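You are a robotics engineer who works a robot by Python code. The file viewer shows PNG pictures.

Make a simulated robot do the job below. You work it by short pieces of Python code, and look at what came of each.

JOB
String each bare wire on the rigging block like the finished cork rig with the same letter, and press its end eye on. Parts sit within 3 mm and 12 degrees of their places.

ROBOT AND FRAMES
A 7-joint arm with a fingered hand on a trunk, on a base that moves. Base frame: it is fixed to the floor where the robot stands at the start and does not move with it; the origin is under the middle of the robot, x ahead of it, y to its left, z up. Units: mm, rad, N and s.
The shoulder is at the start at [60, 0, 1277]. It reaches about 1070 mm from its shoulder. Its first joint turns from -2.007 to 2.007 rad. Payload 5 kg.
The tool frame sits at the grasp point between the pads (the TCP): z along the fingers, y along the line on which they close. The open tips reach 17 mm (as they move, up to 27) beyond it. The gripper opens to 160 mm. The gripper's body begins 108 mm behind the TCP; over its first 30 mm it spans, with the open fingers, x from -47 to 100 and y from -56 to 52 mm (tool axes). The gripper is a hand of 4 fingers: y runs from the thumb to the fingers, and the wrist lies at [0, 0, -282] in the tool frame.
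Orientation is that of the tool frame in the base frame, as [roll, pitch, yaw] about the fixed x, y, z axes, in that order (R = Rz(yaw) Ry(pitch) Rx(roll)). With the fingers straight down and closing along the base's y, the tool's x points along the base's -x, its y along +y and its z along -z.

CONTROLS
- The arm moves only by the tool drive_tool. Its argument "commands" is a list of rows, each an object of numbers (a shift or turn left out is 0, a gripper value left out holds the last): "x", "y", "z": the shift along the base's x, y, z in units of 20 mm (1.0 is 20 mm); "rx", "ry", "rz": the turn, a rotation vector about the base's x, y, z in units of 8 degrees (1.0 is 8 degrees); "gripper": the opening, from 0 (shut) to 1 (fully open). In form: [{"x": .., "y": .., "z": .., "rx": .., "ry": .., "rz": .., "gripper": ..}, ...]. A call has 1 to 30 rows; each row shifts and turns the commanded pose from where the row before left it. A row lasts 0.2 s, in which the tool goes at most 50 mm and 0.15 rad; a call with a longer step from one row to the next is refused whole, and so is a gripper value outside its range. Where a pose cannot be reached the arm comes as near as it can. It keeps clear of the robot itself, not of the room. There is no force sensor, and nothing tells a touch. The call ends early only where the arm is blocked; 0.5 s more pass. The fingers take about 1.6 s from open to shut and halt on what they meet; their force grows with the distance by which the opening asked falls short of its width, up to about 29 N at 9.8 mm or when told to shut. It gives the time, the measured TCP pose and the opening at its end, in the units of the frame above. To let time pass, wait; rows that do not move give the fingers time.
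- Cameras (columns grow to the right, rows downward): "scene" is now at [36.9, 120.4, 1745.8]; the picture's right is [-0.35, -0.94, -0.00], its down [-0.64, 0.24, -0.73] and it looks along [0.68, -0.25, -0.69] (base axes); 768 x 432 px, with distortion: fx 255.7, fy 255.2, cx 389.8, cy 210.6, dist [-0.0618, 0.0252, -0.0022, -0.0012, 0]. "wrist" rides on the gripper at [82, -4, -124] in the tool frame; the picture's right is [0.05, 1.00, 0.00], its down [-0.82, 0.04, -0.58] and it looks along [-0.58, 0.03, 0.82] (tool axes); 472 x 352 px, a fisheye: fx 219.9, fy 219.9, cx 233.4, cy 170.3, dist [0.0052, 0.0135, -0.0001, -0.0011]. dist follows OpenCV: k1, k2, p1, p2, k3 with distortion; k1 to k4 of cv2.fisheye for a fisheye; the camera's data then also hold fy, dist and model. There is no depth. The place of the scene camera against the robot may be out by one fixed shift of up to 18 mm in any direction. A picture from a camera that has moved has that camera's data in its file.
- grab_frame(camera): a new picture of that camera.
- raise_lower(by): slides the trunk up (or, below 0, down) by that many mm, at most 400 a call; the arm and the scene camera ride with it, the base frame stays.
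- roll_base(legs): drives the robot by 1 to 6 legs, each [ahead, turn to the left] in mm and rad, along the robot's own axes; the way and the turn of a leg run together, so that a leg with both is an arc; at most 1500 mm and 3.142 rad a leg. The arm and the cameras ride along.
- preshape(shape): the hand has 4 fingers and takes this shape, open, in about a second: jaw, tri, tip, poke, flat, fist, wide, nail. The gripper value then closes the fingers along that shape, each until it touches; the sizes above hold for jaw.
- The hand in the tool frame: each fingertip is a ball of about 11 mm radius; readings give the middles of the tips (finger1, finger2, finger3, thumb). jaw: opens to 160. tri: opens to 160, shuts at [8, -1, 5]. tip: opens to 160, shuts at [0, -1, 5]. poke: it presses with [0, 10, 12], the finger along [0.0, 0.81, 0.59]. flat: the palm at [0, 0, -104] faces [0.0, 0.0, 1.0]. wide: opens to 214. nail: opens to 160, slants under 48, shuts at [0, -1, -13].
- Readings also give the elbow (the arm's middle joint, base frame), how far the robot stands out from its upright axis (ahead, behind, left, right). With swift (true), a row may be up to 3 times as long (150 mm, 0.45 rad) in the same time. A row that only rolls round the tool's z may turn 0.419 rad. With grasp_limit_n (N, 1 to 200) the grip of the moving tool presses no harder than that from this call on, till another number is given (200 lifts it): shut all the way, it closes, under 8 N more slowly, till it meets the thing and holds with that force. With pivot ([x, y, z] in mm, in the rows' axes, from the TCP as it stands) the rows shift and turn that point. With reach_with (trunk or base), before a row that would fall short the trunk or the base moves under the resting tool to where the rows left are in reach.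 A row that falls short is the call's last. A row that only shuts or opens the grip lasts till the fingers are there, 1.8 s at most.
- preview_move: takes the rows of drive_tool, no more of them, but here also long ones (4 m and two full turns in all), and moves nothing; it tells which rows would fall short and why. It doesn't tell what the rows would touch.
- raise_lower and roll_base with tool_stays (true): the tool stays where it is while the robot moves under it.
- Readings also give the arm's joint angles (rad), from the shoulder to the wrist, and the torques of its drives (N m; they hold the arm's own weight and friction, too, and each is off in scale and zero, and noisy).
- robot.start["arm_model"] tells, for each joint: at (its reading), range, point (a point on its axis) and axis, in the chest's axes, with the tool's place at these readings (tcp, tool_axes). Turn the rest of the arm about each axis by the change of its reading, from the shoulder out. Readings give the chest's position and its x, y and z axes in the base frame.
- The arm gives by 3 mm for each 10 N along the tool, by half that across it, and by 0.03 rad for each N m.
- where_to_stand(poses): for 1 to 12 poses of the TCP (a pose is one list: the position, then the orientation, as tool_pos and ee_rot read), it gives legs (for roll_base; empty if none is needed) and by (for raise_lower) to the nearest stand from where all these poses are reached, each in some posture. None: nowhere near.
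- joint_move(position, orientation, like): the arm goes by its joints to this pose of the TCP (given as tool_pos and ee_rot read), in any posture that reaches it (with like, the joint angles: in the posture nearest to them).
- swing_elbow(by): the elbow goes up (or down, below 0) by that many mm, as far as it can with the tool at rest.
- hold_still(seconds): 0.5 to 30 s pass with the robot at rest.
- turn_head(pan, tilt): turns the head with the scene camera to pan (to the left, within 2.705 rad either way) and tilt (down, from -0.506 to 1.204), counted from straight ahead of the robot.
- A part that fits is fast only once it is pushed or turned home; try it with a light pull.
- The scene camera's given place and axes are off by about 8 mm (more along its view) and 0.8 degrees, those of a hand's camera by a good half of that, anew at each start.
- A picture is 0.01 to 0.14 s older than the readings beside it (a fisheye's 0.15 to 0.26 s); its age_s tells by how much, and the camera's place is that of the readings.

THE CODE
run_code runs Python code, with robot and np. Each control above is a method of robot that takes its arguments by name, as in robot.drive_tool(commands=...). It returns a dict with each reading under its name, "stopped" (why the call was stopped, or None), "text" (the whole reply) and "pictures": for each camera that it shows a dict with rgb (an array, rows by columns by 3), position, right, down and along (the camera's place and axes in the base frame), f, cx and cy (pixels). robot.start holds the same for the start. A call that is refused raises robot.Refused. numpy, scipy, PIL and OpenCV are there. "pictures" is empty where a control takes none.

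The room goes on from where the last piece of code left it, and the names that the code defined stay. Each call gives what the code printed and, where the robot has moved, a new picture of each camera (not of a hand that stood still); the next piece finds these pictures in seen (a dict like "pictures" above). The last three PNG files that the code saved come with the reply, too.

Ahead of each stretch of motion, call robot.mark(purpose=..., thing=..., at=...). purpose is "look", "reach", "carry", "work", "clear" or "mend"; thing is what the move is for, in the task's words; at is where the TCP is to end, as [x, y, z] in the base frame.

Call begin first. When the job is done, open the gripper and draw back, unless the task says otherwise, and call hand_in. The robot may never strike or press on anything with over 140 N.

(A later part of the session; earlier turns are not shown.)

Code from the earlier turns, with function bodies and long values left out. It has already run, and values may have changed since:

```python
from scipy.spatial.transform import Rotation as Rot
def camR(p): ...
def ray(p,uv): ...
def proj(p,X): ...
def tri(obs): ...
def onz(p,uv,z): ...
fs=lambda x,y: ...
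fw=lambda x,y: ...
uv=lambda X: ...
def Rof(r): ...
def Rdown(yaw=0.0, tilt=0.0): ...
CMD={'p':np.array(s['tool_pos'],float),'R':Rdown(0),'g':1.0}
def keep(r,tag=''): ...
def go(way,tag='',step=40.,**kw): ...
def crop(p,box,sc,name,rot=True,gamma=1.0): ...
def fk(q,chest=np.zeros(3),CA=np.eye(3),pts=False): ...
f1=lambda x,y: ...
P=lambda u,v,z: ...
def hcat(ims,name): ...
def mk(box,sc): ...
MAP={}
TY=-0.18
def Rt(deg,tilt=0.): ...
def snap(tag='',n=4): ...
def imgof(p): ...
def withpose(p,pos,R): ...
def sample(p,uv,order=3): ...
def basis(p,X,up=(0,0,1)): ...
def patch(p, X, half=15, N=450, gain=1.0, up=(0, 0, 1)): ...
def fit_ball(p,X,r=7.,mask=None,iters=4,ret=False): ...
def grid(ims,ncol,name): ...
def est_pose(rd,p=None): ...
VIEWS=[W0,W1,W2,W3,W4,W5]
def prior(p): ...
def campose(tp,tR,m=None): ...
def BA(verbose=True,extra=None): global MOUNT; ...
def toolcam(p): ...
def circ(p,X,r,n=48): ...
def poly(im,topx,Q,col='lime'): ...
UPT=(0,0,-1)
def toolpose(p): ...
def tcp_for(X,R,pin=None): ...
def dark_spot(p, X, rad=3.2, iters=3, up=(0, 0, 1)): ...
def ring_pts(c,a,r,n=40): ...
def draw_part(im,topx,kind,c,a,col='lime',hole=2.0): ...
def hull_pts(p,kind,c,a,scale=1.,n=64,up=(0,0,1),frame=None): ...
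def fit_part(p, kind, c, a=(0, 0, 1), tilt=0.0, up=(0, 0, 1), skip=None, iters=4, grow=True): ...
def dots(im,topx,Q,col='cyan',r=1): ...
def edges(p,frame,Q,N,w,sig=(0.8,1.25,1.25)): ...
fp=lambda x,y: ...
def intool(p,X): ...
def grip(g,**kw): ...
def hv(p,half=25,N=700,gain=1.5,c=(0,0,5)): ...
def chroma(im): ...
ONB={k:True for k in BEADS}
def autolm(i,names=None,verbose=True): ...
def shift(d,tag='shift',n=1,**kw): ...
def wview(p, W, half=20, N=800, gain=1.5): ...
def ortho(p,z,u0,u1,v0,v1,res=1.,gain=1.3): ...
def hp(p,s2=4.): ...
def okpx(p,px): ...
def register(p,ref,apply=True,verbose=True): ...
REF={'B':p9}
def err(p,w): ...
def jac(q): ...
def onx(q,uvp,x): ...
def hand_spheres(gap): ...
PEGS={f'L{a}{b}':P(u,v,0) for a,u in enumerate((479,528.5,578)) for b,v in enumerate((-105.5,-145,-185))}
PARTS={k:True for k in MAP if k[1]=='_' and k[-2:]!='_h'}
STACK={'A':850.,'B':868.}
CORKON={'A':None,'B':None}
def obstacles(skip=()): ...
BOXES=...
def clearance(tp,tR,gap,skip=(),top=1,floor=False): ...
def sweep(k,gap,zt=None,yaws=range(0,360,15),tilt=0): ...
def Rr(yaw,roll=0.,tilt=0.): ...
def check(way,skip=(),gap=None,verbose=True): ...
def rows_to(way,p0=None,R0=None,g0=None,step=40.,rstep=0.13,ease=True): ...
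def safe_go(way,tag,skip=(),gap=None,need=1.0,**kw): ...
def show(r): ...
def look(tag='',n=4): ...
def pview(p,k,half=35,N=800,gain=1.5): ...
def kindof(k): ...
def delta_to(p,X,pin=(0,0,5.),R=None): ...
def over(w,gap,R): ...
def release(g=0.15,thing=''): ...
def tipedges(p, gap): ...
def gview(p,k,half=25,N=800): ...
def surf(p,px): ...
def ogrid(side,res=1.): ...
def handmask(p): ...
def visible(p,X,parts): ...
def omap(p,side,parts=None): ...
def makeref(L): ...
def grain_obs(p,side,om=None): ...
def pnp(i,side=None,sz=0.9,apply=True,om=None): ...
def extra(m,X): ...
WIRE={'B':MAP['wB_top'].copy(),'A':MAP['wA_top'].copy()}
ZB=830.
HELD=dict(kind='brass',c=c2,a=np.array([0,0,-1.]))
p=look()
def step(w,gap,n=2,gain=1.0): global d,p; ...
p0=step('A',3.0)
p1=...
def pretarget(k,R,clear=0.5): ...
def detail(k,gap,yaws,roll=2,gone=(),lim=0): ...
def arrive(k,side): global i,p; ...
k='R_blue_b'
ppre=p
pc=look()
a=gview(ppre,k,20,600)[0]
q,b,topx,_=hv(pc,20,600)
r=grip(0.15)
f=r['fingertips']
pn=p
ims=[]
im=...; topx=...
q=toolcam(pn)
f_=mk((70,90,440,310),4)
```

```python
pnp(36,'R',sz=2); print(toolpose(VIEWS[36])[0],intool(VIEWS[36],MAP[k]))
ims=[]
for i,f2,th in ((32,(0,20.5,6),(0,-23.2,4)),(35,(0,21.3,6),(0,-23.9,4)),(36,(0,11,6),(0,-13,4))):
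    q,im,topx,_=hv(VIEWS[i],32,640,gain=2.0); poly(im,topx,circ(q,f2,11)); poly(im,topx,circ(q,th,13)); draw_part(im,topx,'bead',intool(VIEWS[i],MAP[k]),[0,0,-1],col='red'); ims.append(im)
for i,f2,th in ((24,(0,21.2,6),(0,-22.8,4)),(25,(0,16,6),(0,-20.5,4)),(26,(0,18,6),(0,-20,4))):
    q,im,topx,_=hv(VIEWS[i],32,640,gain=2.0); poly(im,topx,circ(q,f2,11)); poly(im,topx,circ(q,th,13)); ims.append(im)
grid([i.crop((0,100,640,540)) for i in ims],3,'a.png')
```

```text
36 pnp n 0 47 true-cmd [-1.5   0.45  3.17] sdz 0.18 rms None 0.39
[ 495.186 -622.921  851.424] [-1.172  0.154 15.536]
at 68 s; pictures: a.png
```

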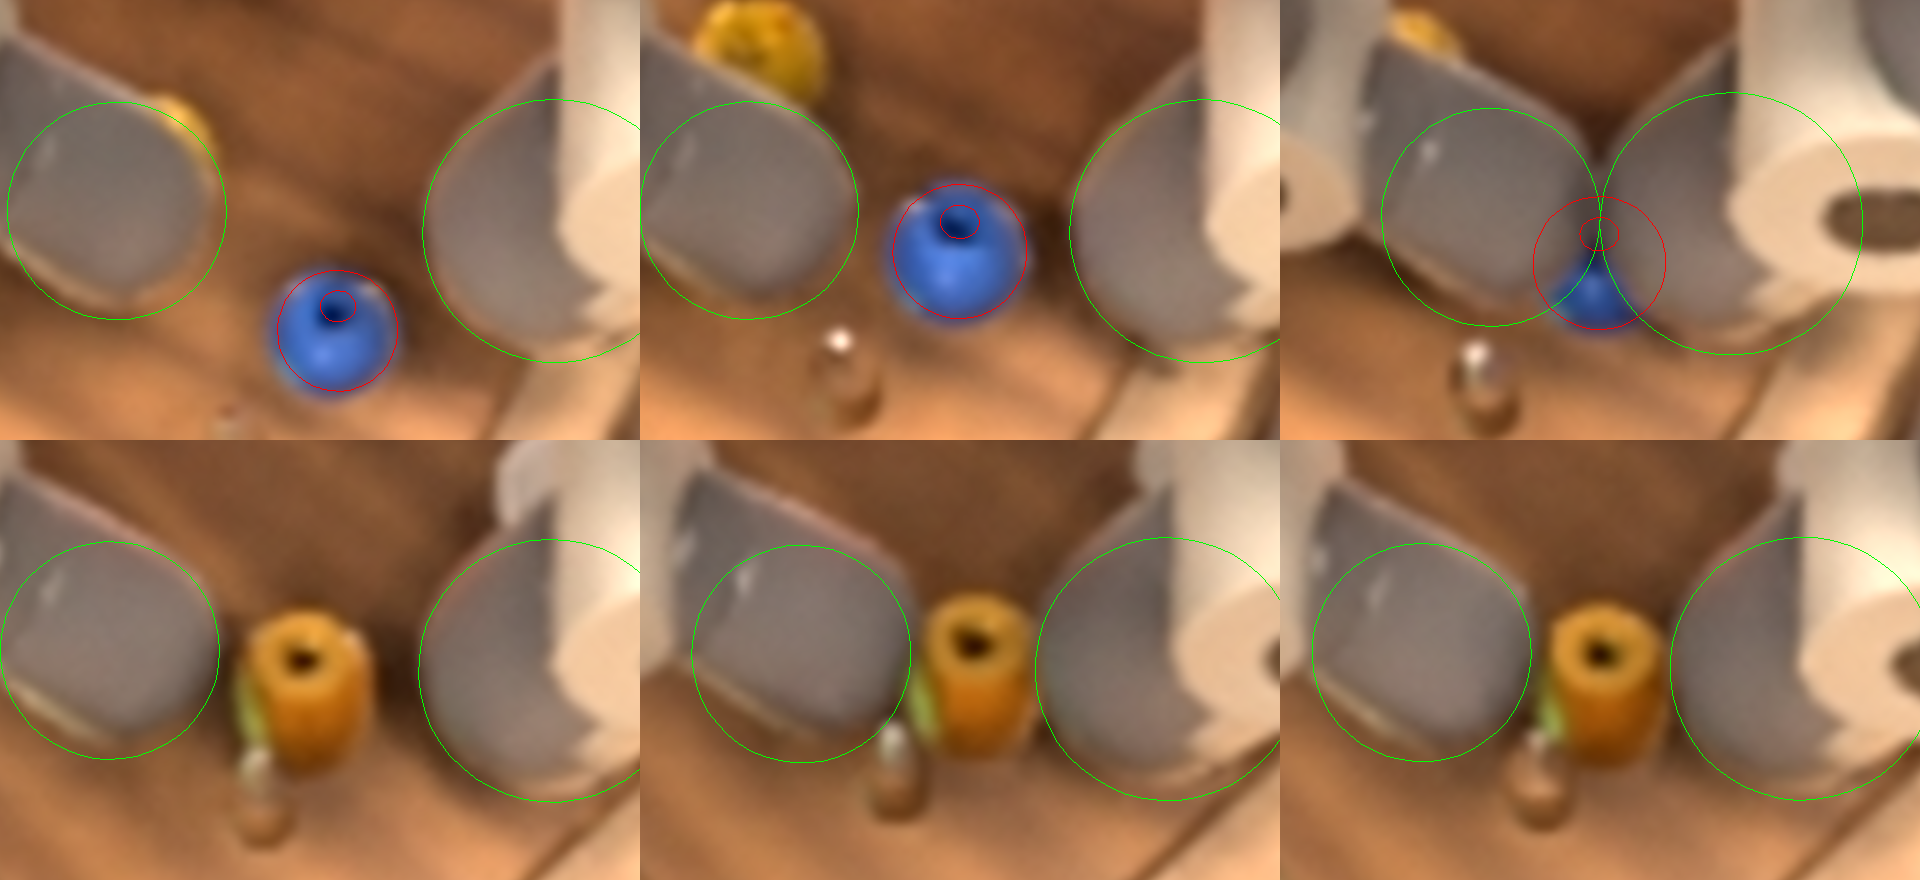

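```python
SHAPE='nail'
_HS={}
def hand_spheres(gap,shape=None):
    shape=shape or SHAPE; key=(round(gap*2),shape)
    if key in _HS: return _HS[key]
    h=gap/2; S=[]
    def chain(pts,tag):
        for (a,ra),(b,rb) in zip(pts[:-1],pts[1:]):
            a=np.array(a,float); b=np.array(b,float); n=int(np.linalg.norm(b-a)/5)+1
            for k in range(n+1): S.append((*(a+(b-a)*k/n),ra+(rb-ra)*k/n,tag))
    if shape=='nail' and gap<50:
        chain([((0,11+h,-13.3),11),((0,33.5+h,-23.3),11.5),((0,54+.9*h,-58),13.5),((0,42,-104),14)],0)
        chain([((0,-13-h,-14.2),13),((0,-36-h,-25.3),14),((0,-58-.7*h,-61),18),((0,-38,-104),18)],1)
    else:
        chain([((0,11+h,5.5),11),((0,28+h,-16),12),((0,44+.9*h,-52),13.5),((0,42,-104),14)],0)
        chain([((0,-13-h,3.7),13),((0,-21-h,-21),14.5),((0,-47-.7*h,-54),18),((0,-38,-104),18)],1)
    for x in (-30,30): chain([((x,124,-13),11.5),((x,98,-35),12.5),((x,74,-67),13.5),((x,42,-104),15)],2)
    for x in (-25,0,25):
        for y in (-32,0,30): chain([((x,y,-128),25),((x,y,-160),25)],3)
    chain([((0,0,-170),52),((0,0,-330),55)],3); chain([((-55,0,-165),22),((-50,0,-190),22)],3)
    chain([((40,-5,-135),18),((84,-6,-132),22)],4)
    _HS[key]=np.array(S); return _HS[key]
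def obstacles(skip=()):
    O=[]
    for n,X in PEGS.items(): O+=[(X[0],X[1],ZB,ZB+6,3.2,n),(X[0],X[1],ZB,ZB+14,1.3,n)]
    for k,on in PARTS.items():
        if not on or k in skip: continue
        X=MAP[k]
        if 'cork' in k: O+=[(X[0],X[1],X[2]-22,X[2]-12,18.5,k),(X[0],X[1],X[2]-38,X[2]-12,14.5,k),(X[0],X[1],X[2]-55,X[2]-10,9,k)]
        elif 'brass' in k: O.append((X[0],X[1],X[2]-3,X[2]+3,6.7,k))
        elif 'eye' in k: O.append((X[0],X[1],X[2]-3,X[2]+13,5.5,k))
        elif 'disc' in k: O+=[(X[0]+8*np.cos(a),X[1]+8*np.sin(a),X[2],X[2],3.2,k) for a in np.arange(8)*np.pi/4]
        else: O.append((X[0],X[1],X[2],X[2],7,k))
    for w in 'AB':
        X=WIRE[w]; O.append((X[0],X[1],845,STACK[w]-7,7.5,'stack'+w))
        if 'wire'+w not in skip: O.append((X[0],X[1],845,X[2]+(22 if STACK[w]>1025 else 0),5.5 if STACK[w]>1025 else 1.5,'wire'+w))
        if CORKON[w]: O.append((X[0],X[1],CORKON[w]-45,CORKON[w]-10,20,'cork'+w))
    for k in ('eyeA','eyeB'):
        X=MAP[k]; O+=[(X[0],X[1],850,1065,9,k),(X[0],X[1],940,985,21,k),(X[0],X[1],820,850,45,k)]
    return O
BOXES['fishboard']=(528,672,-1000,-598,800,831)
def Rg(yaw,roll=0.,tilt=0.): # roll lifts the finger side, about the level axis across the pinch
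    return Rot.from_euler('z',TY+np.radians(yaw)).as_matrix()@Rot.from_euler('x',np.radians(roll)).as_matrix()@Rot.from_euler('y',-np.radians(tilt)).as_matrix()@np.diag([-1.,1,-1])
def grasp_pose(k,R,shape):
    X=MAP[k]
    if shape=='nail':
        c=np.array([0,0,-13.7]); low=min((R@[0,16,1.1])[2],(R@[0,-19,3.0])[2])
    else:
        c=np.array([0,0,4.6]); low=min([(R@[0,17,5.5])[2]-11,(R@[0,-19,3.7])[2]-13]+[(R@[x,y,19.5])[2] for x in(-3.5,3.5) for y in(15,-26)])
    tp=X-R@c; tp[2]=ZB-low; return tp
def options(k,shape,tilts=(0,),rolls=(2,),gap=20,gone=(),lim=0.,yaws=range(0,360,5),nmax=6):
    global SHAPE
    old=SHAPE; SHAPE=shape; out=[]
    for t in tilts:
        for y in yaws:
            for ro in rolls:
                R=Rg(y,ro,t); tp=grasp_pose(k,R,shape)
                c=min(clearance(tp,R,g,skip=[k]+list(gone)) for g in (gap,8))
                if c[0]>lim: out.append((c[0],y,t,ro,c[1]+'/'+c[2]))
    SHAPE=old; out.sort(reverse=True); return out[:nmax]
LOOSE=['R_blue_b','R_yel','R_red_b','R_blue_f','R_red_f','L_red','L_white','L_yel_side','L_white_side','L_disc']
for kk in LOOSE: print(kk,options(kk,'nail',rolls=(4,),lim=-3,yaws=range(0,360,6)))
```

```text
R_blue_b [(4.6, 18, 0, 4, 'block/spare'), (4.2, 24, 0, 4, 'R21/finger'), (0.8, 42, 0, 4, 'R22/finger'), (0.0, 0, 0, 4, 'R_yel/finger'), (-0.2, 12, 0, 4, 'block/spare'), (-0.7, 48, 0, 4, 'R22/finger')]
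R_yel [(4.9, 198, 0, 4, 'fish/spare'), (4.3, 192, 0, 4, 'R_blue_b/finger'), (2.7, 204, 0, 4, 'R20/thumb'), (2.7, 186, 0, 4, 'R_blue_b/finger'), (2.6, 216, 0, 4, 'R21/thumb'), (1.8, 210, 0, 4, 'R20/thumb')]
R_red_b [(1.2, 342, 0, 4, 'R20/finger'), (1.2, 168, 0, 4, 'R20/thumb'), (-0.1, 336, 0, 4, 'R20/finger'), (-0.2, 162, 0, 4, 'R20/thumb'), (-1.4, 330, 0, 4, 'R20/finger'), (-1.7, 156, 0, 4, 'R20/thumb')]
R_blue_f [(2.8, 54, 0, 4, 'R11/thumb'), (1.6, 60, 0, 4, 'R_red_f/finger'), (1.1, 48, 0, 4, 'R11/thumb'), (1.0, 228, 0, 4, 'R_red_f/thumb'), (0.9, 222, 0, 4, 'R10/thumb'), (0.4, 66, 0, 4, 'R_red_f/finger')]
R_red_f [(1.7, 306, 0, 4, 'R01/thumb'), (0.9, 132, 0, 4, 'R10/thumb'), (0.7, 300, 0, 4, 'R10/finger'), (0.7, 138, 0, 4, 'R01/finger'), (-0.2, 282, 0, 4, 'R10/finger'), (-0.5, 294, 0, 4, 'R10/finger')]
L_red [(7.5, 186, 0, 4, 'L_cork/finger'), (3.7, 348, 0, 4, 'L21/thumb'), (3.7, 114, 0, 4, 'L01/spare'), (3.5, 126, 0, 4, 'L_white/spare'), (3.3, 156, 0, 4, 'L21/finger'), (3.2, 354, 0, 4, 'L_eye2/thumb')]
L_white [(4.5, 270, 0, 4, 'L02/thumb'), (3.7, 264, 0, 4, 'L_cork/spare'), (3.5, 90, 0, 4, 'wireA/cam'), (2.5, 258, 0, 4, 'L_eye2/spare'), (1.0, 84, 0, 4, 'L12/thumb'), (0.2, 240, 0, 4, 'L01/thumb')]
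L_yel_side [(2.5, 318, 0, 4, 'L20/finger'), (2.5, 312, 0, 4, 'L11/thumb'), (0.7, 324, 0, 4, 'L20/finger'), (-0.1, 126, 0, 4, 'L_red/thumb'), (-0.3, 330, 0, 4, 'L20/finger'), (-0.3, 120, 0, 4, 'L_red/thumb')]
L_white_side [(2.2, 102, 0, 4, 'L20/thumb'), (0.2, 96, 0, 4, 'L_yel_side/thumb'), (0.1, 108, 0, 4, 'L20/thumb'), (-0.3, 300, 0, 4, 'L01/thumb'), (-0.4, 114, 0, 4, 'L20/thumb'), (-1.2, 48, 0, 4, 'L11/thumb')]
L_disc [(4.0, 282, 0, 4, 'L01/thumb'), (3.9, 276, 0, 4, 'L_white_side/finger'), (3.9, 270, 0, 4, 'L_eye2/spare'), (3.9, 54, 0, 4, 'L11/thumb'), (3.2, 48, 0, 4, 'L00/finger'), (2.3, 288, 0, 4, 'L_yel_peg/finger')]
at 68 s; pictures: none, as the robot has not moved
```

```python
SHAPE='nail'
for y in (20,23,26):
    R=Rg(y,2.5); print(y,grasp_pose(k,R,'nail'),[clearance(grasp_pose(k,R,'nail'),R,g,skip=[k],top=3) for g in (24,6)])
R=Rg(23,2.5); tp=grasp_pose(k,R,'nail'); pin=R.T@(MAP[k]-tp)
robot.mark(purpose='mend',thing='blue bead for wire B',at=list(tp))
off=toolpose(p)[0]-CMD['p']
way=[(tp-off+[0,0,28],R,0.15,20),(tp-off+[0,0,7],R,0.15,8)]
r=safe_go(way,'nail pre',skip=[k],need=0.5); arrive(k,'R'); d=delta_to(p,MAP[k],pin); print(r['joint torques'],r['fingertips'],toolpose(p)[0])
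def gview(p,k,half=25,N=800):
    q,im,topx,touv=hv(p,half,N,c=(0,0,5 if SHAPE=='tip' else -6),gain=1.8); c=intool(p,MAP[k]); draw_part(im,topx,kindof(k),c,toolpose(p)[1].T@[0,0,1],hole=2.5); print('centre px',topx(c)[0].round(0))
    return im,touv
gview(p,k,35,800)[0].save('a.png')
```

```text
20 [ 496.124 -621.493  833.826] [[(2.1, 'R21', 'finger'), (4.9, 'R_yel', 'finger'), (5.0, 'block', 'spare')], [(5.0, 'block', 'spare'), (5.7, 'R22', 'finger'), (5.9, 'R21', 'finger')]]
23 [ 496.093 -621.499  833.826] [[(1.8, 'R21', 'finger'), (5.9, 'R_yel', 'finger'), (6.1, 'R10', 'spare')], [(5.0, 'R22', 'finger'), (5.7, 'R21', 'finger'), (6.1, 'R10', 'spare')]]
26 [ 496.063 -621.507  833.826] [[(0.0, 'block', 'spare'), (1.9, 'R21', 'finger'), (5.1, 'R10', 'spare')], [(0.0, 'block', 'spare'), (4.3, 'R22', 'finger'), (5.1, 'R10', 'spare')]]
clear [(25.2, 'R22', 'finger'), (8.1, 'R21', 'finger')]
t 69.3 pos [497.4, -622.8, 839.4] gap 24.3 stopped None q [0.08, 1.398, -0.864, 1.216, 0.744, 1.223, 2.571]
log 42
view 38 meas-cmd [0.8 0.5 0.9] [-0.9  3.2  1.9]
38 pnp n 6 47 true-cmd [-0.11  0.34  3.93] sdz 0.14 rms 0.25 0.2
fit [ 604.9 -517.3  835.9] shift [-0.  -0.2  0. ] g 0.22 q 0.16 n 64
part in tool [ 0.22 -0.04  6.61] move [-0.42  0.78 -8.68]
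[-0.98, -39.7, -8.59, -4.57, 0.4, -0.21, 0.09] [[29.0, 122.4, -12.7], [0.2, 22.1, -12.2], [-29.8, 121.6, -11.8], [0.0, -25.2, -13.4]] [ 496.472 -622.44   842.505]
centre px [400. 478.]
at 69 s; pictures: scene, wrist, a.png
```

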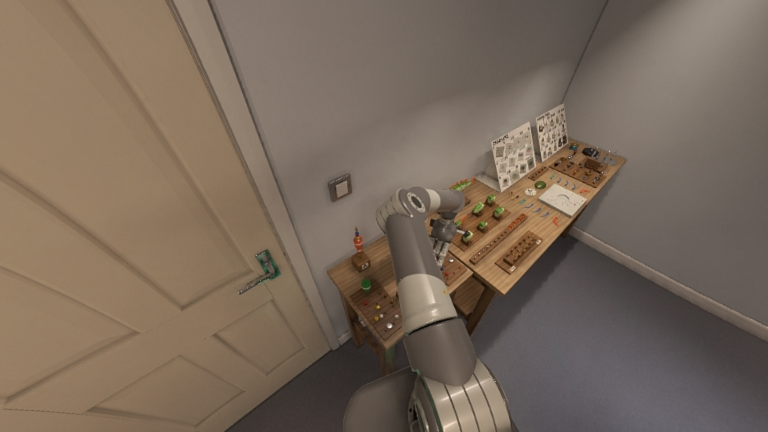

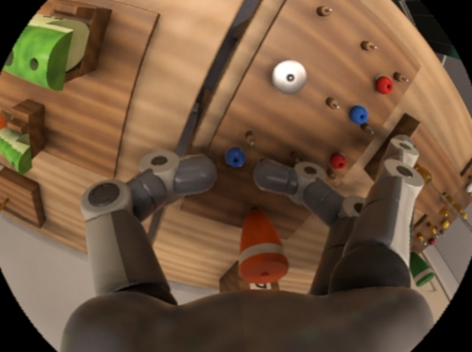

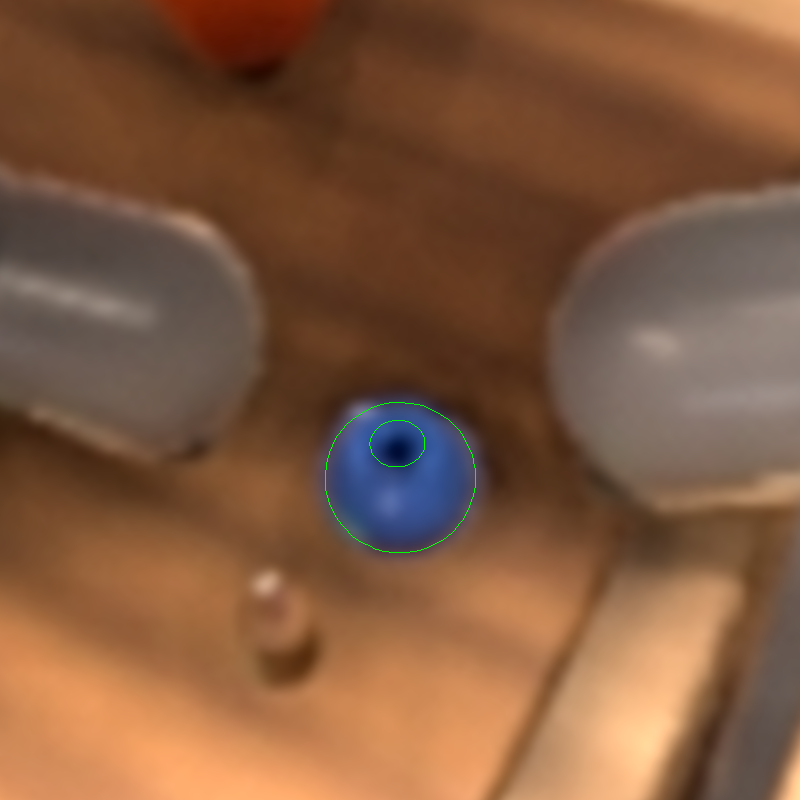

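```python
d=delta_to(p,MAP[k],pin+[-0.5,-0.5,0]); p38=p
r=go([(CMD['p']+d+[0,0,0.5],None,0.125,3.)],'nail down'); arrive(k,'R'); d=delta_to(p,MAP[k],pin); print(r['joint torques'],r['fingertips'],toolpose(p)[0])
gview(p,k,35,800)[0].save('a.png')
```

```text
part in tool [ 0.22 -0.04  6.61] move [-1.02  1.15 -8.66]
t 70.3 pos [494.4, -620.0, 832.3] gap 20.7 stopped None q [0.084, 1.408, -0.857, 1.213, 0.752, 1.215, 2.571]
log 43
view 39 meas-cmd [-0.5  1.3  1.8] [0.5 3.3 2.9]
39 pnp n 5 48 true-cmd [-0.71  0.07  3.18] sdz 0.14 rms 0.3 0.56
fit [ 605.1 -517.1  835.9] shift [0.3 0.1 0. ] g 0.38 q 0.21 n 64
part in tool [-1.46 -0.82 -2.34] move [1.49 0.01 0.22]
[0.04, -38.62, -8.07, -4.47, 0.14, -0.02, 0.08] [[30.4, 121.8, -12.0], [0.4, 19.9, -11.6], [-29.4, 120.1, -11.0], [0.3, -23.1, -14.0]] [ 494.861 -621.554  833.601]
centre px [410. 410.]
at 70 s; pictures: scene, wrist, a.png
```

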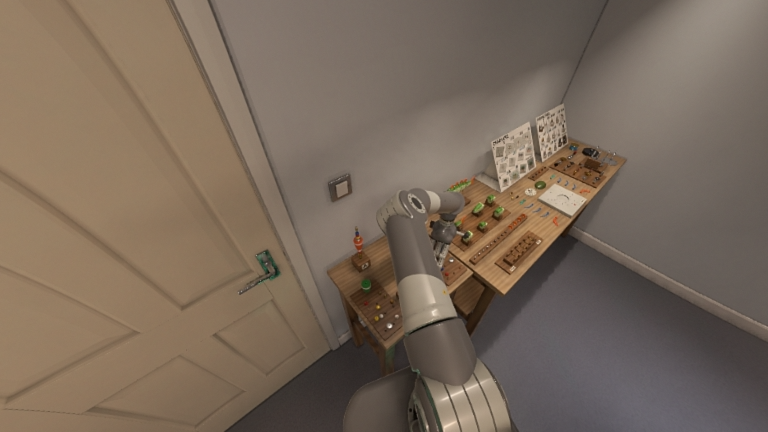

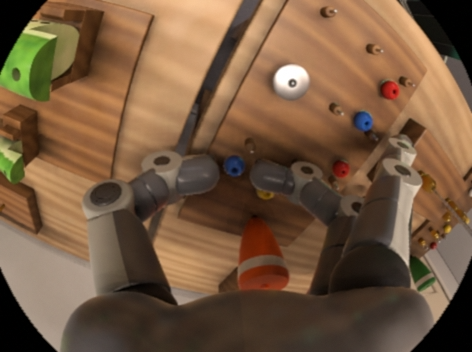

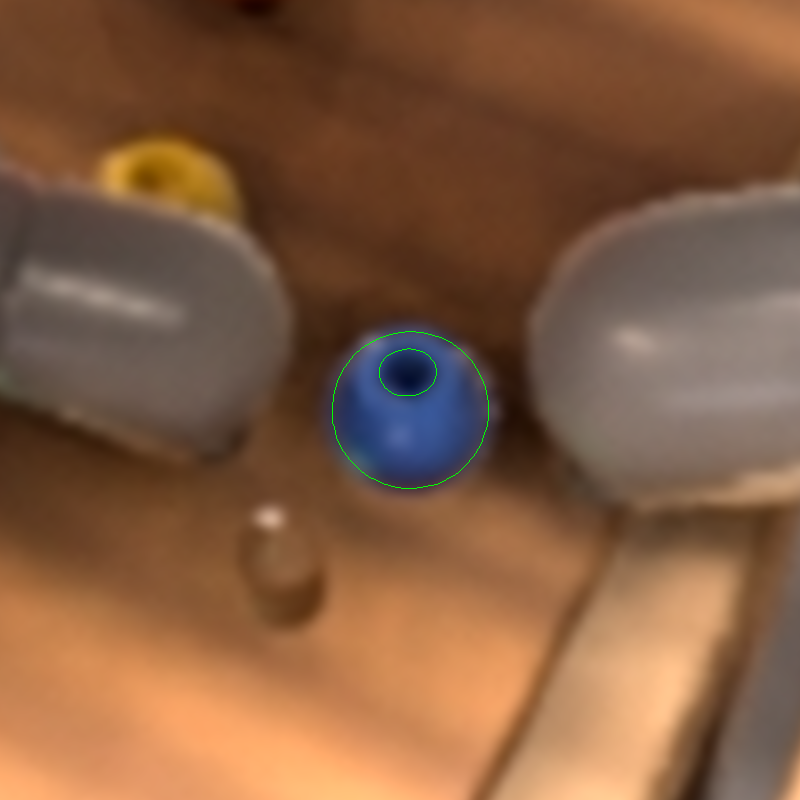

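```python
r=shift([0.8,0,-2.0]); arrive(k,'R'); d=delta_to(p,MAP[k],pin); print(r['joint torques'],r['fingertips'],toolpose(p)[0])
gview(p,k,35,600)[0].save('a.png')
```

```text
t 71.0 pos [495.6, -621.5, 832.4] gap 20.7 stopped None q [0.089, 1.414, -0.859, 1.199, 0.745, 1.225, 2.573]
log 44
view 40 meas-cmd [-1.  -0.1  2.9] [4.9 5.  4. ]
40 pnp n 4 44 true-cmd [-0.93 -0.58  4.66] sdz 0.14 rms 0.36 0.64
fit [ 605.1 -517.4  835.9] shift [-0.1 -0.2  0. ] g 0.34 q 0.22 n 64
part in tool [-0.85 -0.23 -2.84] move [0.78 0.43 0.75]
[-0.48, -34.91, -6.42, -4.82, 0.73, 0.03, 0.22] [[30.3, 125.5, -14.3], [-0.7, 21.1, -12.1], [-30.0, 116.5, -6.8], [0.3, -23.1, -14.0]] [ 495.439 -622.204  833.081]
centre px [303. 309.]
at 71 s; pictures: scene, wrist, a.png
```

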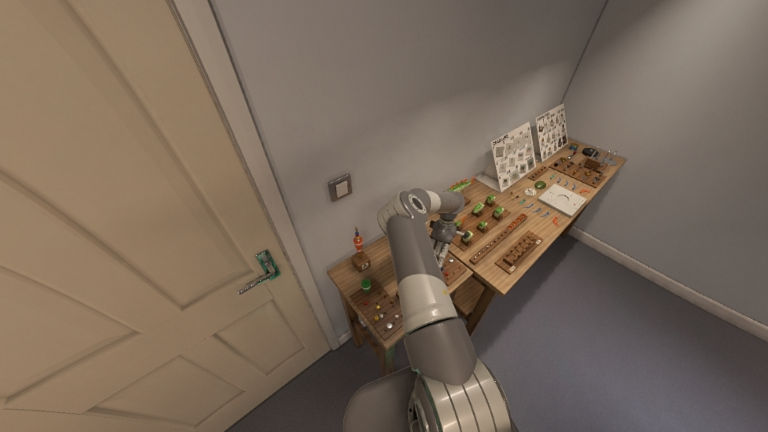

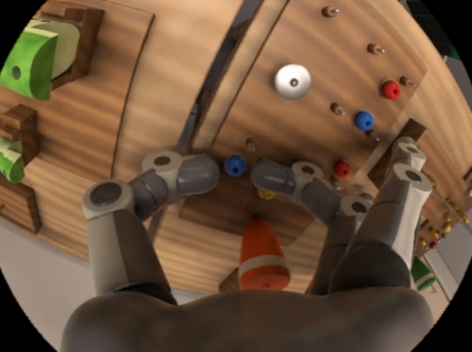

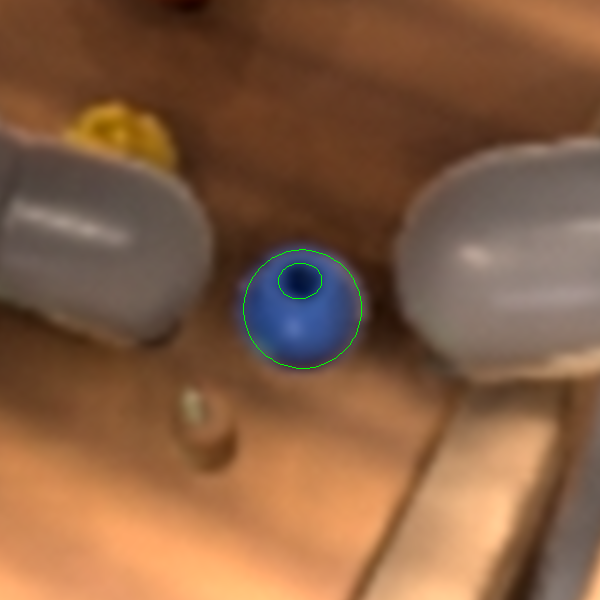

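```python
ppre=p
r=grip(0.0,grasp_limit_n=5); pc=look(); print(r['fingertips'],r['joint torques']); pnp(len(VIEWS)-1,'R',sz=2); print(toolpose(pc)[0])
gview(pc,k,25,700)[0].save('a.png')
```

```text
t 72.3 pos [496.9, -622.2, 827.8] gap 8.5 stopped None q [0.086, 1.415, -0.857, 1.203, 0.752, 1.216, 2.576]
[-0.1, 12.6, -12.7] [0.4, -17.9, -13.9]
view 41 meas-cmd [0.7 0.1 0.5] [1.6 3.8 1.3]
[[30.0, 116.3, -8.2], [-0.1, 12.6, -12.7], [-30.4, 115.1, -7.1], [0.4, -17.9, -13.9]] [-0.53, -36.9, -7.86, -3.94, 0.16, -0.07, 0.12]
41 pnp n 0 46 true-cmd [0.25 0.13 2.77] sdz 0.14 rms None 0.39
[ 496.613 -621.498  831.19 ]
centre px [358. 366.]
at 72 s; pictures: scene, wrist, a.png
```

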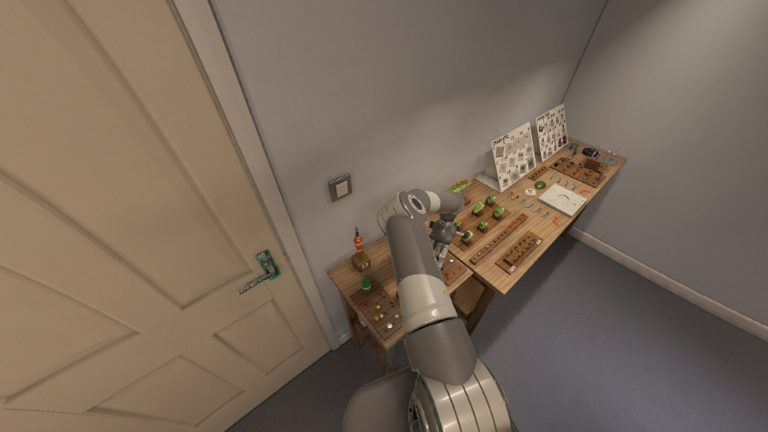

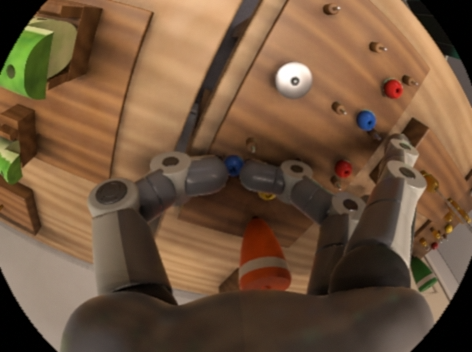

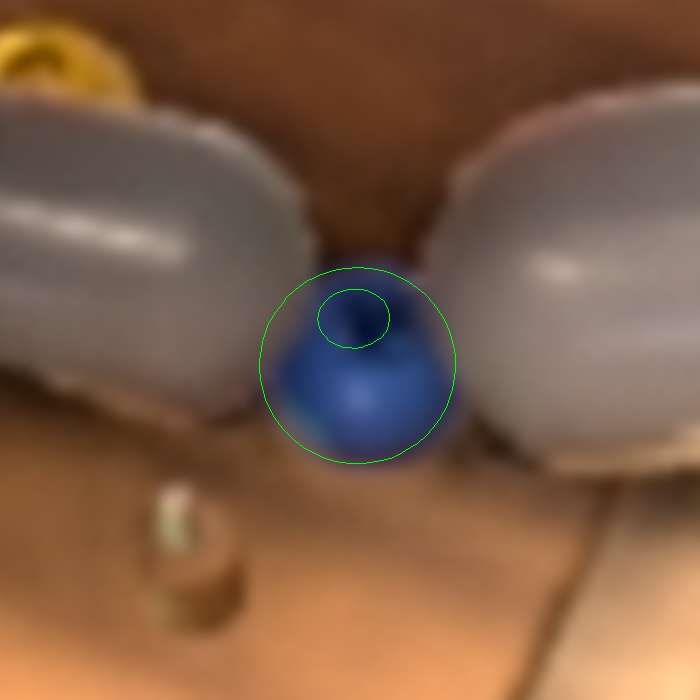

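```python
robot.mark(purpose='carry',thing='blue bead onto wire B',at=list(WIRE['B']+[0,0,15]))
r=go([(CMD['p']+[0,0,32],None,0,8)],'lift'); pl=look(); print(r['fingertips'])
grid([hv(pp,20,600,c=(0,0,-6),gain=1.8)[1] for pp in (pc,pl)],2,'a.png')
```

```text
t 73.6 pos [495.9, -621.6, 861.3] gap 7.5 stopped None q [0.068, 1.358, -0.874, 1.246, 0.721, 1.243, 2.56]
log 46
view 42 meas-cmd [-0.4  0.8  0.7] [-1.2  3.3  2.4]
[[29.6, 104.6, 0.0], [-0.3, 13.7, -11.4], [-29.8, 104.0, -0.1], [0.0, -16.7, -14.1]]
at 74 s; pictures: scene, wrist, a.png
```

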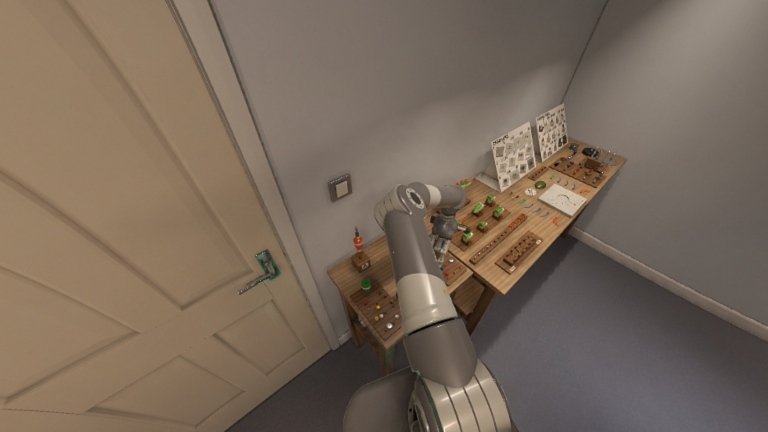

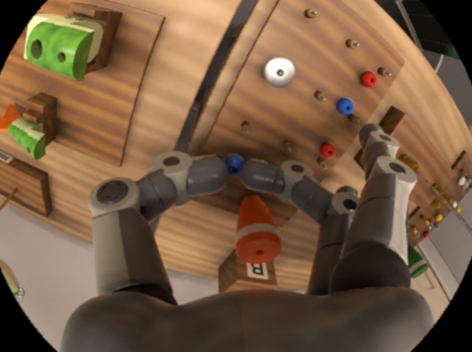

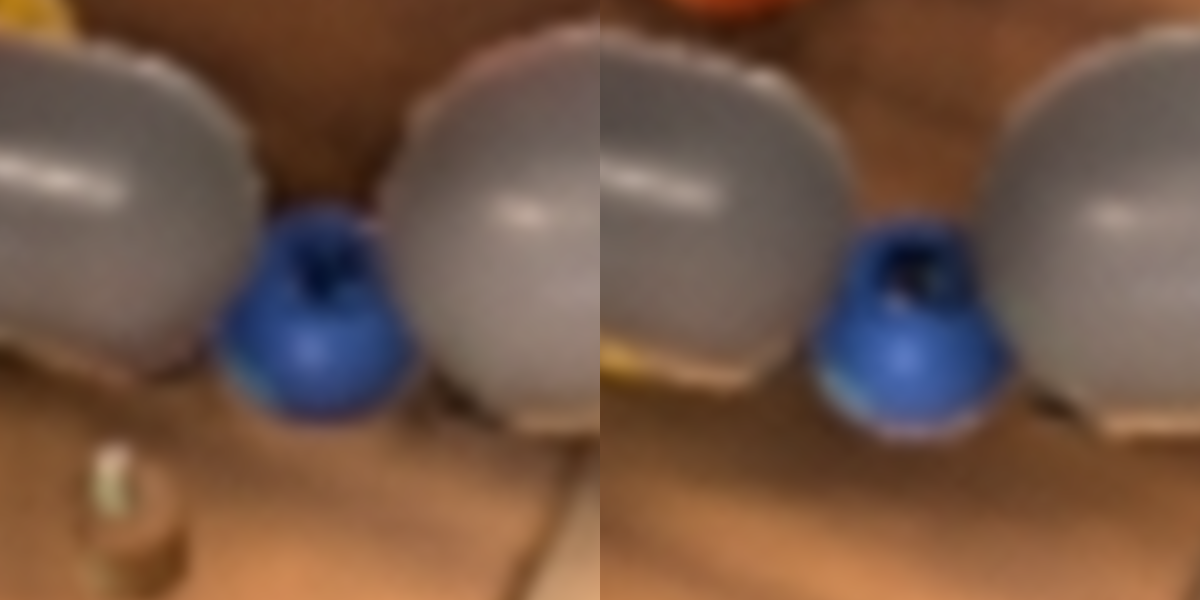

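```python
PARTS[k]=False; ONB[k]=False
SKIPSIDE=lambda a:((a>-20)&(a<62))|(a>118)|(a<-160)
def heldfit(p,z=None,skip=SKIPSIDE):
    q=toolcam(p); o=fit_part(q,HELD['kind'],HELD['c'],HELD['a'],up=UPT,skip=skip); c=onz(q,o['uv'],HELD['c'][2] if z is None else z)
    print('held fit',c.round(2),'g %.2f q %.2f n %d'%(o['g'],o['q'],o['n'])); return c
HELD=dict(kind='bead',c=intool(pc,MAP[k]),a=toolpose(pc)[1].T@[0,0,1.]); print(HELD)
c0=heldfit(pc); HELD['c']=c0; c1=heldfit(pl)
dv=(c1-c0)[0]; HELD['c']=heldfit(pl,c0[2]+dv/0.62*0.8)
def carry(w,vias,gap=13,R=None,skip=(),lift=0,need=1.0):
    global p,d,r
    t=over(w,gap,R); c0=CMD['p'].copy()
    way=([(c0+[0,0,lift],None,0,lift)] if lift else [])+vias+[(t+[0,0,13]+P(1,-2,0),R,0,36),(t,R,0,7)]
    r=safe_go(way,'over '+w,gap=10,skip=skip,need=need); p=look(); register(p,REF[w]); d=err(p,w)
R=Rg(45,2.5)
carry('B',[(P(585,-505,975),Rg(35,2.5),0,42),(P(560,-460,1050),R,0,42)],R=R,lift=30)
heldfit(p); im,corr=wview(p,WIRE['B']); im.save('a.png')
```

```text
{'kind': 'bead', 'c': array([ 0.447, -0.578, -4.74 ]), 'a': array([ 0.001,  0.045, -0.999])}
held fit [ 0.35 -1.24 -4.74] g 0.26 q 0.18 n 31
held fit [ 1.39 -1.38 -4.74] g 0.49 q 0.10 n 32
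held fit [ 0.51 -1.32 -3.4 ] g 0.49 q 0.10 n 32
clear [(24.3, 'R22', 'finger'), (14.0, 'wireB', 'spare'), (4.2, 'wireB', 'spare'), (30.0, 'wireB', 'finger'), (19.2, 'wireB', 'thumb')]
t 76.5 pos [455.1, -453.3, 1042.7] gap 6.6 stopped None q [-0.347, 0.77, -1.018, 1.944, 0.503, 1.126, 2.22]
log 47
view 43 meas-cmd [ 0.9 -0.1  0.1] [ 0.3 -2.5 -2.7]
reg n 8919 corr 0.99 true-cmd [ 0.515 -0.003  1.259] [ 0.    -0.004 -0.005]
wire-bore [ -0.219   0.104 -12.761] tool [ 0.17 -0.32 12.76] axis [-0.007  0.     1.   ]
held fit [ 0.09 -2.09 -3.4 ] g 0.42 q 0.13 n 28
gap 12.76 goal px [401. 507.]
at 76 s; pictures: scene, wrist, a.png
```

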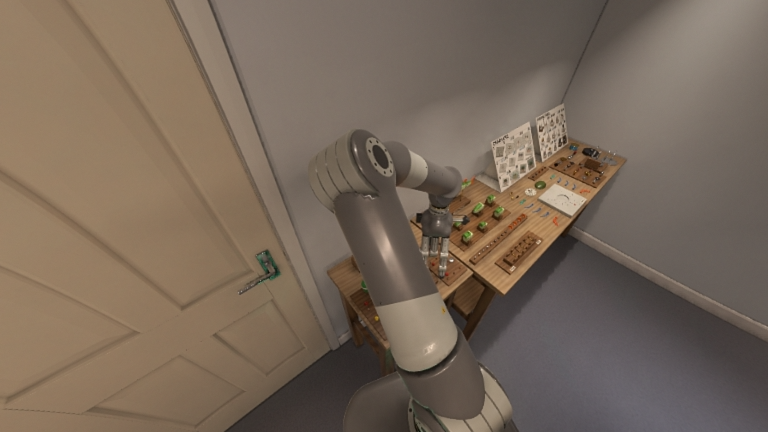

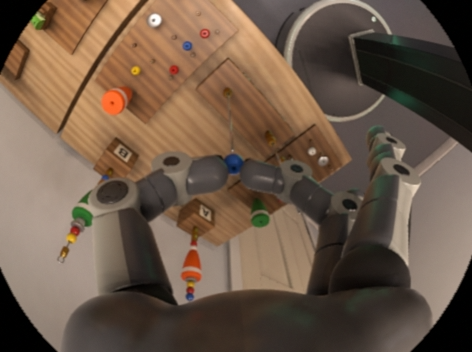

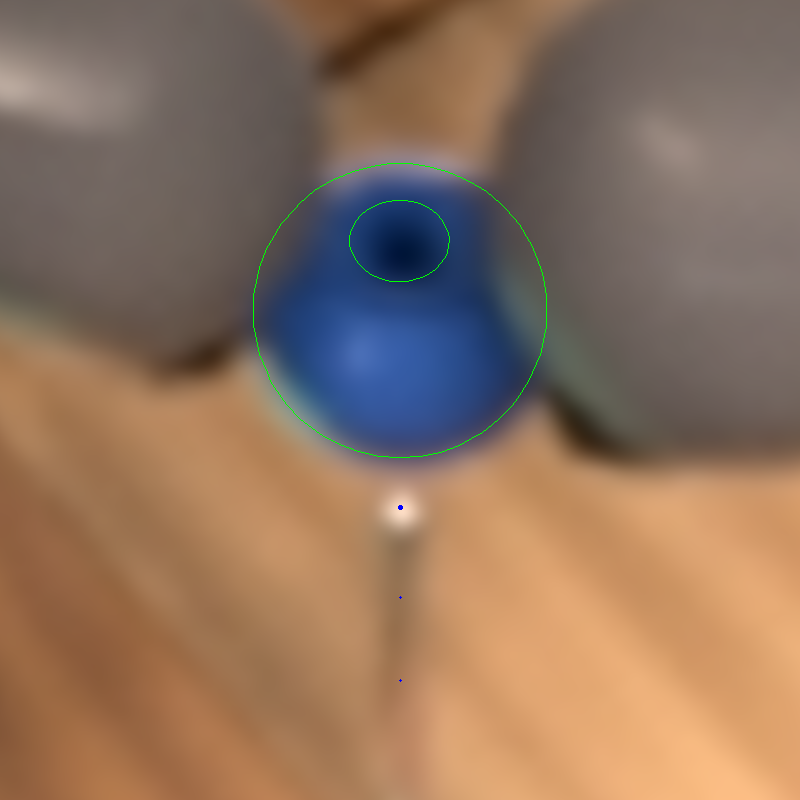

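```python
_hs0=hand_spheres
def hand_spheres(gap,shape=None):
    S=_hs0(gap,shape)
    if gap<15 and SAG:
        E=[(x,104+(64-104)*t,0+(-62)*t,12.5,2) for x in(-30,30) for t in np.linspace(0,1,12)]; S=np.vstack([S,E])
    return S
SAG=True
def thread(w,depth=6,tol=1.1):
    global p0,p1
    p0=step(w,3.0)
    if np.hypot(d[0],d[1])>tol and d[2]<-1.5: p0=step(w,min(2.0,-d[2]-0.5),n=1)
    if np.hypot(d[0],d[1])<tol+.2:
        p1=step(w,-depth,n=3); grid([wview(pp,WIRE[w],20,500)[0] for pp in (p0,p1)],2,'a.png')
    else: wview(p0,WIRE[w],20,500)[0].save('a.png')
thread('B')
```

```text
t 77.1 pos [455.0, -452.8, 1033.8] gap 6.7 stopped None q [-0.339, 0.785, -1.004, 1.948, 0.527, 1.108, 2.215]
log 48
view 44 meas-cmd [1.1 0.6 0.8] [ 1.5 -2.8 -2.5]
reg n 8766 corr 0.99 true-cmd [1.225 0.245 2.465] [ 0.002 -0.004 -0.006]
wire-bore [-0.707 -0.252 -4.203] tool [0.74 0.01 4.2 ] axis [-0.006 -0.001  1.   ]
t 78.0 pos [455.1, -452.6, 1022.5] gap 6.7 stopped None q [-0.326, 0.799, -0.988, 1.951, 0.553, 1.089, 2.206]
log 49
view 45 meas-cmd [2.  0.7 0.6] [-0.3 -4.6 -3.2]
reg n 8619 corr 0.99 true-cmd [1.146 0.699 2.566] [ 0.    -0.005 -0.005]
wire-bore [ 0.075 -0.449  5.896] tool [ 0.17 -0.17 -5.91] axis [-0.007  0.001  1.   ]
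gap 4.2 goal px [250. 264.]
gap -5.9 goal px [250. 194.]
at 78 s; pictures: scene, wrist, a.png
```

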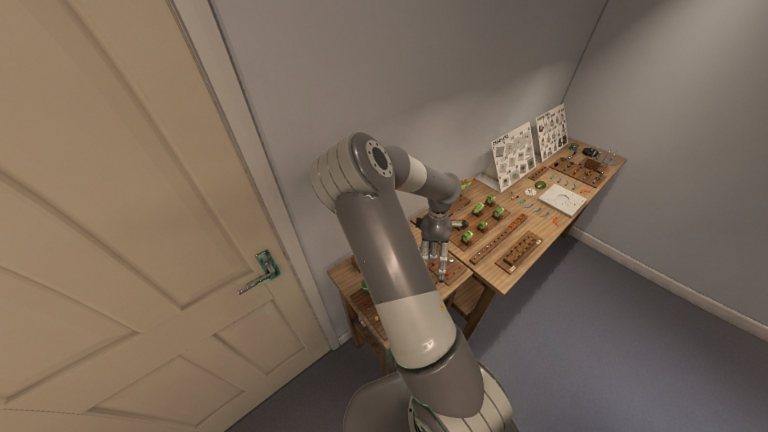

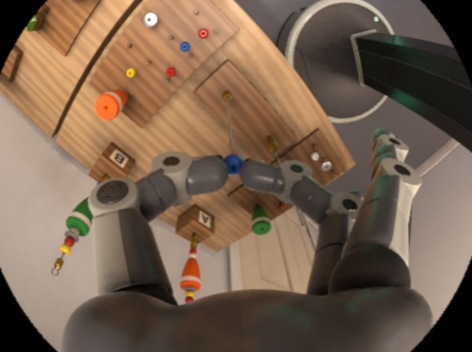

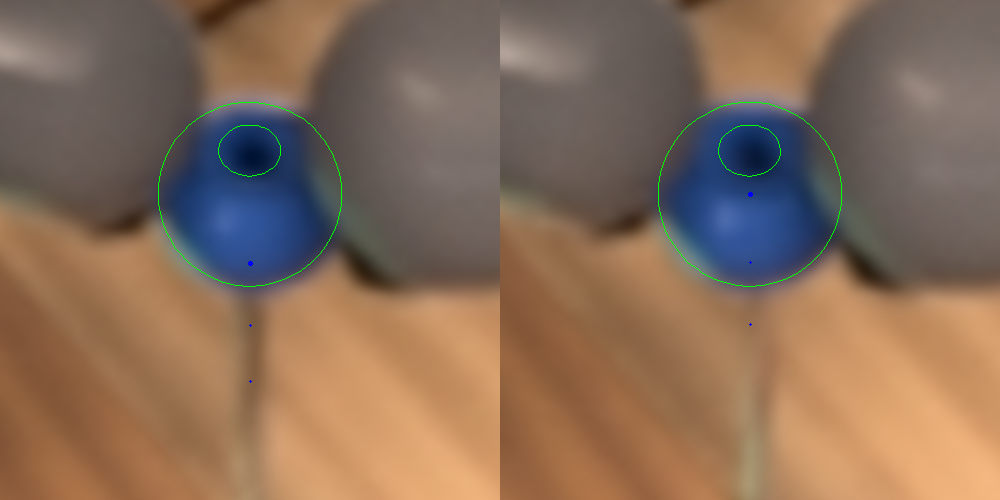

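```python
r=shift([d[0]*.5,d[1]*.5,-13],n=2); pa=look(); hv(pa,20,400,c=(0,0,-6))[1].save('a.png')
def _hs0(gap,shape=None):
    shape=shape or SHAPE; key=(round(gap*2),shape)
    if key in _HS: return _HS[key]
    h=gap/2; S=[]
    def chain(pts,tag):
        for (a,ra),(b,rb) in zip(pts[:-1],pts[1:]):
            a=np.array(a,float); b=np.array(b,float); n=int(np.linalg.norm(b-a)/5)+1
            for k in range(n+1): S.append((*(a+(b-a)*k/n),ra+(rb-ra)*k/n,tag))
    if shape=='nail' and gap<50:
        chain([((0,11+h,-12.7),10.7),((0,33.5+h,-23.3),12.5),((0,54+.9*h,-58),13.5),((0,42,-104),14)],0)
        chain([((0,-13-h,-14),12.7),((0,-36-h,-25.3),14.5),((0,-58-.7*h,-61),18),((0,-38,-104),18)],1)
    else:
        chain([((0,11+h,5.5),10.7),((0,28+h,-16),12.5),((0,44+.9*h,-52),13.5),((0,42,-104),14)],0)
        chain([((0,-13-h,3.7),12.7),((0,-21-h,-21),14.5),((0,-47-.7*h,-54),18),((0,-38,-104),18)],1)
    for x in (-30,30): chain([((x,123,-12),11.5),((x,98,-35),12.5),((x,74,-67),13.5),((x,42,-104),15)],2)
    for x in (-25,0,25):
        for y in (-32,0,30): chain([((x,y,-128),25),((x,y,-160),25)],3)
    chain([((0,0,-170),52),((0,0,-330),55)],3); chain([((-55,0,-165),22),((-50,0,-190),22)],3)
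    chain([((40,-5,-135),18),((84,-6,-132),22)],4)
    _HS[key]=np.array(S); return _HS[key]
_HS={}
def grasp_pose(k,R,shape):
    X=MAP[k]
    if shape=='nail':
        c=np.array([0,-0.8,-10.]); low=min((R@[0,12,1.3])[2],(R@[0,-14,0.8])[2])
    else:
        c=np.array([0,0,4.6]); low=min([(R@[0,17,5.5])[2]-11,(R@[0,-19,3.7])[2]-13]+[(R@[x,y,19.2])[2] for x in(-3.5,3.5) for y in(15,-26)])
    tp=X-R@c; tp[2]=ZB-low; return tp
SAG=False; STACK['B']=878
for kk in LOOSE[1:]+['L_brass','L_eye2']: print(kk,options(kk,'nail',rolls=(3,),lim=-3,gap=19,yaws=range(0,360,6),nmax=5))
for kk in ['L_brass','L_eye2']: print('tip',kk,options(kk,'tip',rolls=(2,),lim=-3,gap=18,yaws=range(0,360,6),nmax=5))
```

```text
t 78.9 pos [454.1, -451.8, 1009.1] gap 6.8 stopped None q [-0.314, 0.82, -0.969, 1.955, 0.585, 1.066, 2.196]
log 50
view 46 meas-cmd [0.7 1.3 0.5] [-0.1 -3.6 -2.7]
R_yel [(10.7, 354, 0, 3, 'R22/thumb'), (7.5, 180, 0, 3, 'fishboard/spare'), (7.3, 348, 0, 3, 'R22/thumb'), (5.9, 174, 0, 3, 'fish/spare'), (5.6, 186, 0, 3, 'fish/spare')]
R_red_b [(1.0, 342, 0, 3, 'R20/finger'), (0.1, 168, 0, 3, 'block/thumb'), (-0.4, 336, 0, 3, 'R20/finger'), (-0.6, 162, 0, 3, 'R20/thumb'), (-1.9, 330, 0, 3, 'R20/finger')]
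R_blue_f [(1.0, 54, 0, 3, 'R_red_f/finger'), (0.8, 48, 0, 3, 'R11/thumb'), (0.6, 222, 0, 3, 'R10/thumb'), (0.3, 228, 0, 3, 'R_red_f/thumb'), (-0.9, 60, 0, 3, 'R_red_f/finger')]
R_red_f [(0.3, 306, 0, 3, 'R10/finger'), (0.2, 132, 0, 3, 'R10/thumb'), (-1.7, 138, 0, 3, 'R01/finger'), (-2.2, 300, 0, 3, 'R10/finger')]
L_red [(7.3, 186, 0, 3, 'L_cork/finger'), (2.9, 348, 0, 3, 'L21/thumb'), (2.8, 192, 0, 3, 'L_cork/finger'), (2.7, 354, 0, 3, 'L_eye2/thumb'), (1.6, 6, 0, 3, 'L_eye2/thumb')]
L_white [(3.4, 264, 0, 3, 'L12/finger'), (3.3, 90, 0, 3, 'L12/thumb'), (3.0, 270, 0, 3, 'L_eye1/spare'), (0.2, 258, 0, 3, 'L_eye2/spare'), (-0.1, 84, 0, 3, 'L12/thumb')]
L_yel_side [(2.2, 312, 0, 3, 'L11/thumb'), (-0.0, 318, 0, 3, 'L20/finger'), (-1.8, 354, 0, 3, 'L_brass/thumb'), (-2.0, 126, 0, 3, 'L_red/thumb'), (-2.2, 306, 0, 3, 'L_cork/spare')]
L_white_side [(1.1, 102, 0, 3, 'L20/thumb'), (-1.0, 96, 0, 3, 'L_yel_side/thumb'), (-1.1, 108, 0, 3, 'L20/thumb'), (-1.6, 306, 0, 3, 'L_yel_peg/finger'), (-1.6, 114, 0, 3, 'L20/thumb')]
L_disc [(2.7, 54, 0, 3, 'L11/thumb'), (2.6, 48, 0, 3, 'L00/finger'), (0.8, 282, 0, 3, 'L_white_side/finger'), (0.5, 42, 0, 3, 'L00/finger'), (0.4, 270, 0, 3, 'L_white_side/finger')]
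L_brass []
L_eye2 [(11.3, 6, 0, 3, 'L21/finger'), (8.0, 12, 0, 3, 'L21/finger'), (7.9, 186, 0, 3, 'L_red/thumb'), (7.9, 0, 0, 3, 'L_cork/spare'), (4.9, 192, 0, 3, 'L21/thumb')]
tip L_brass [(1.5, 156, 0, 2, 'block/finger'), (0.8, 162, 0, 2, 'block/finger'), (0.2, 330, 0, 2, 'L_cork/spare'), (0.2, 168, 0, 2, 'block/finger'), (-0.0, 336, 0, 2, 'wireA/thumb')]
tip L_eye2 [(12.1, 12, 0, 2, 'L21/finger'), (10.9, 6, 0, 2, 'L_cork/finger'), (10.8, 192, 0, 2, 'L21/thumb'), (10.1, 18, 0, 2, 'L21/finger'), (9.1, 198, 0, 2, 'L21/thumb')]
at 79 s; pictures: scene, wrist, a.png
```

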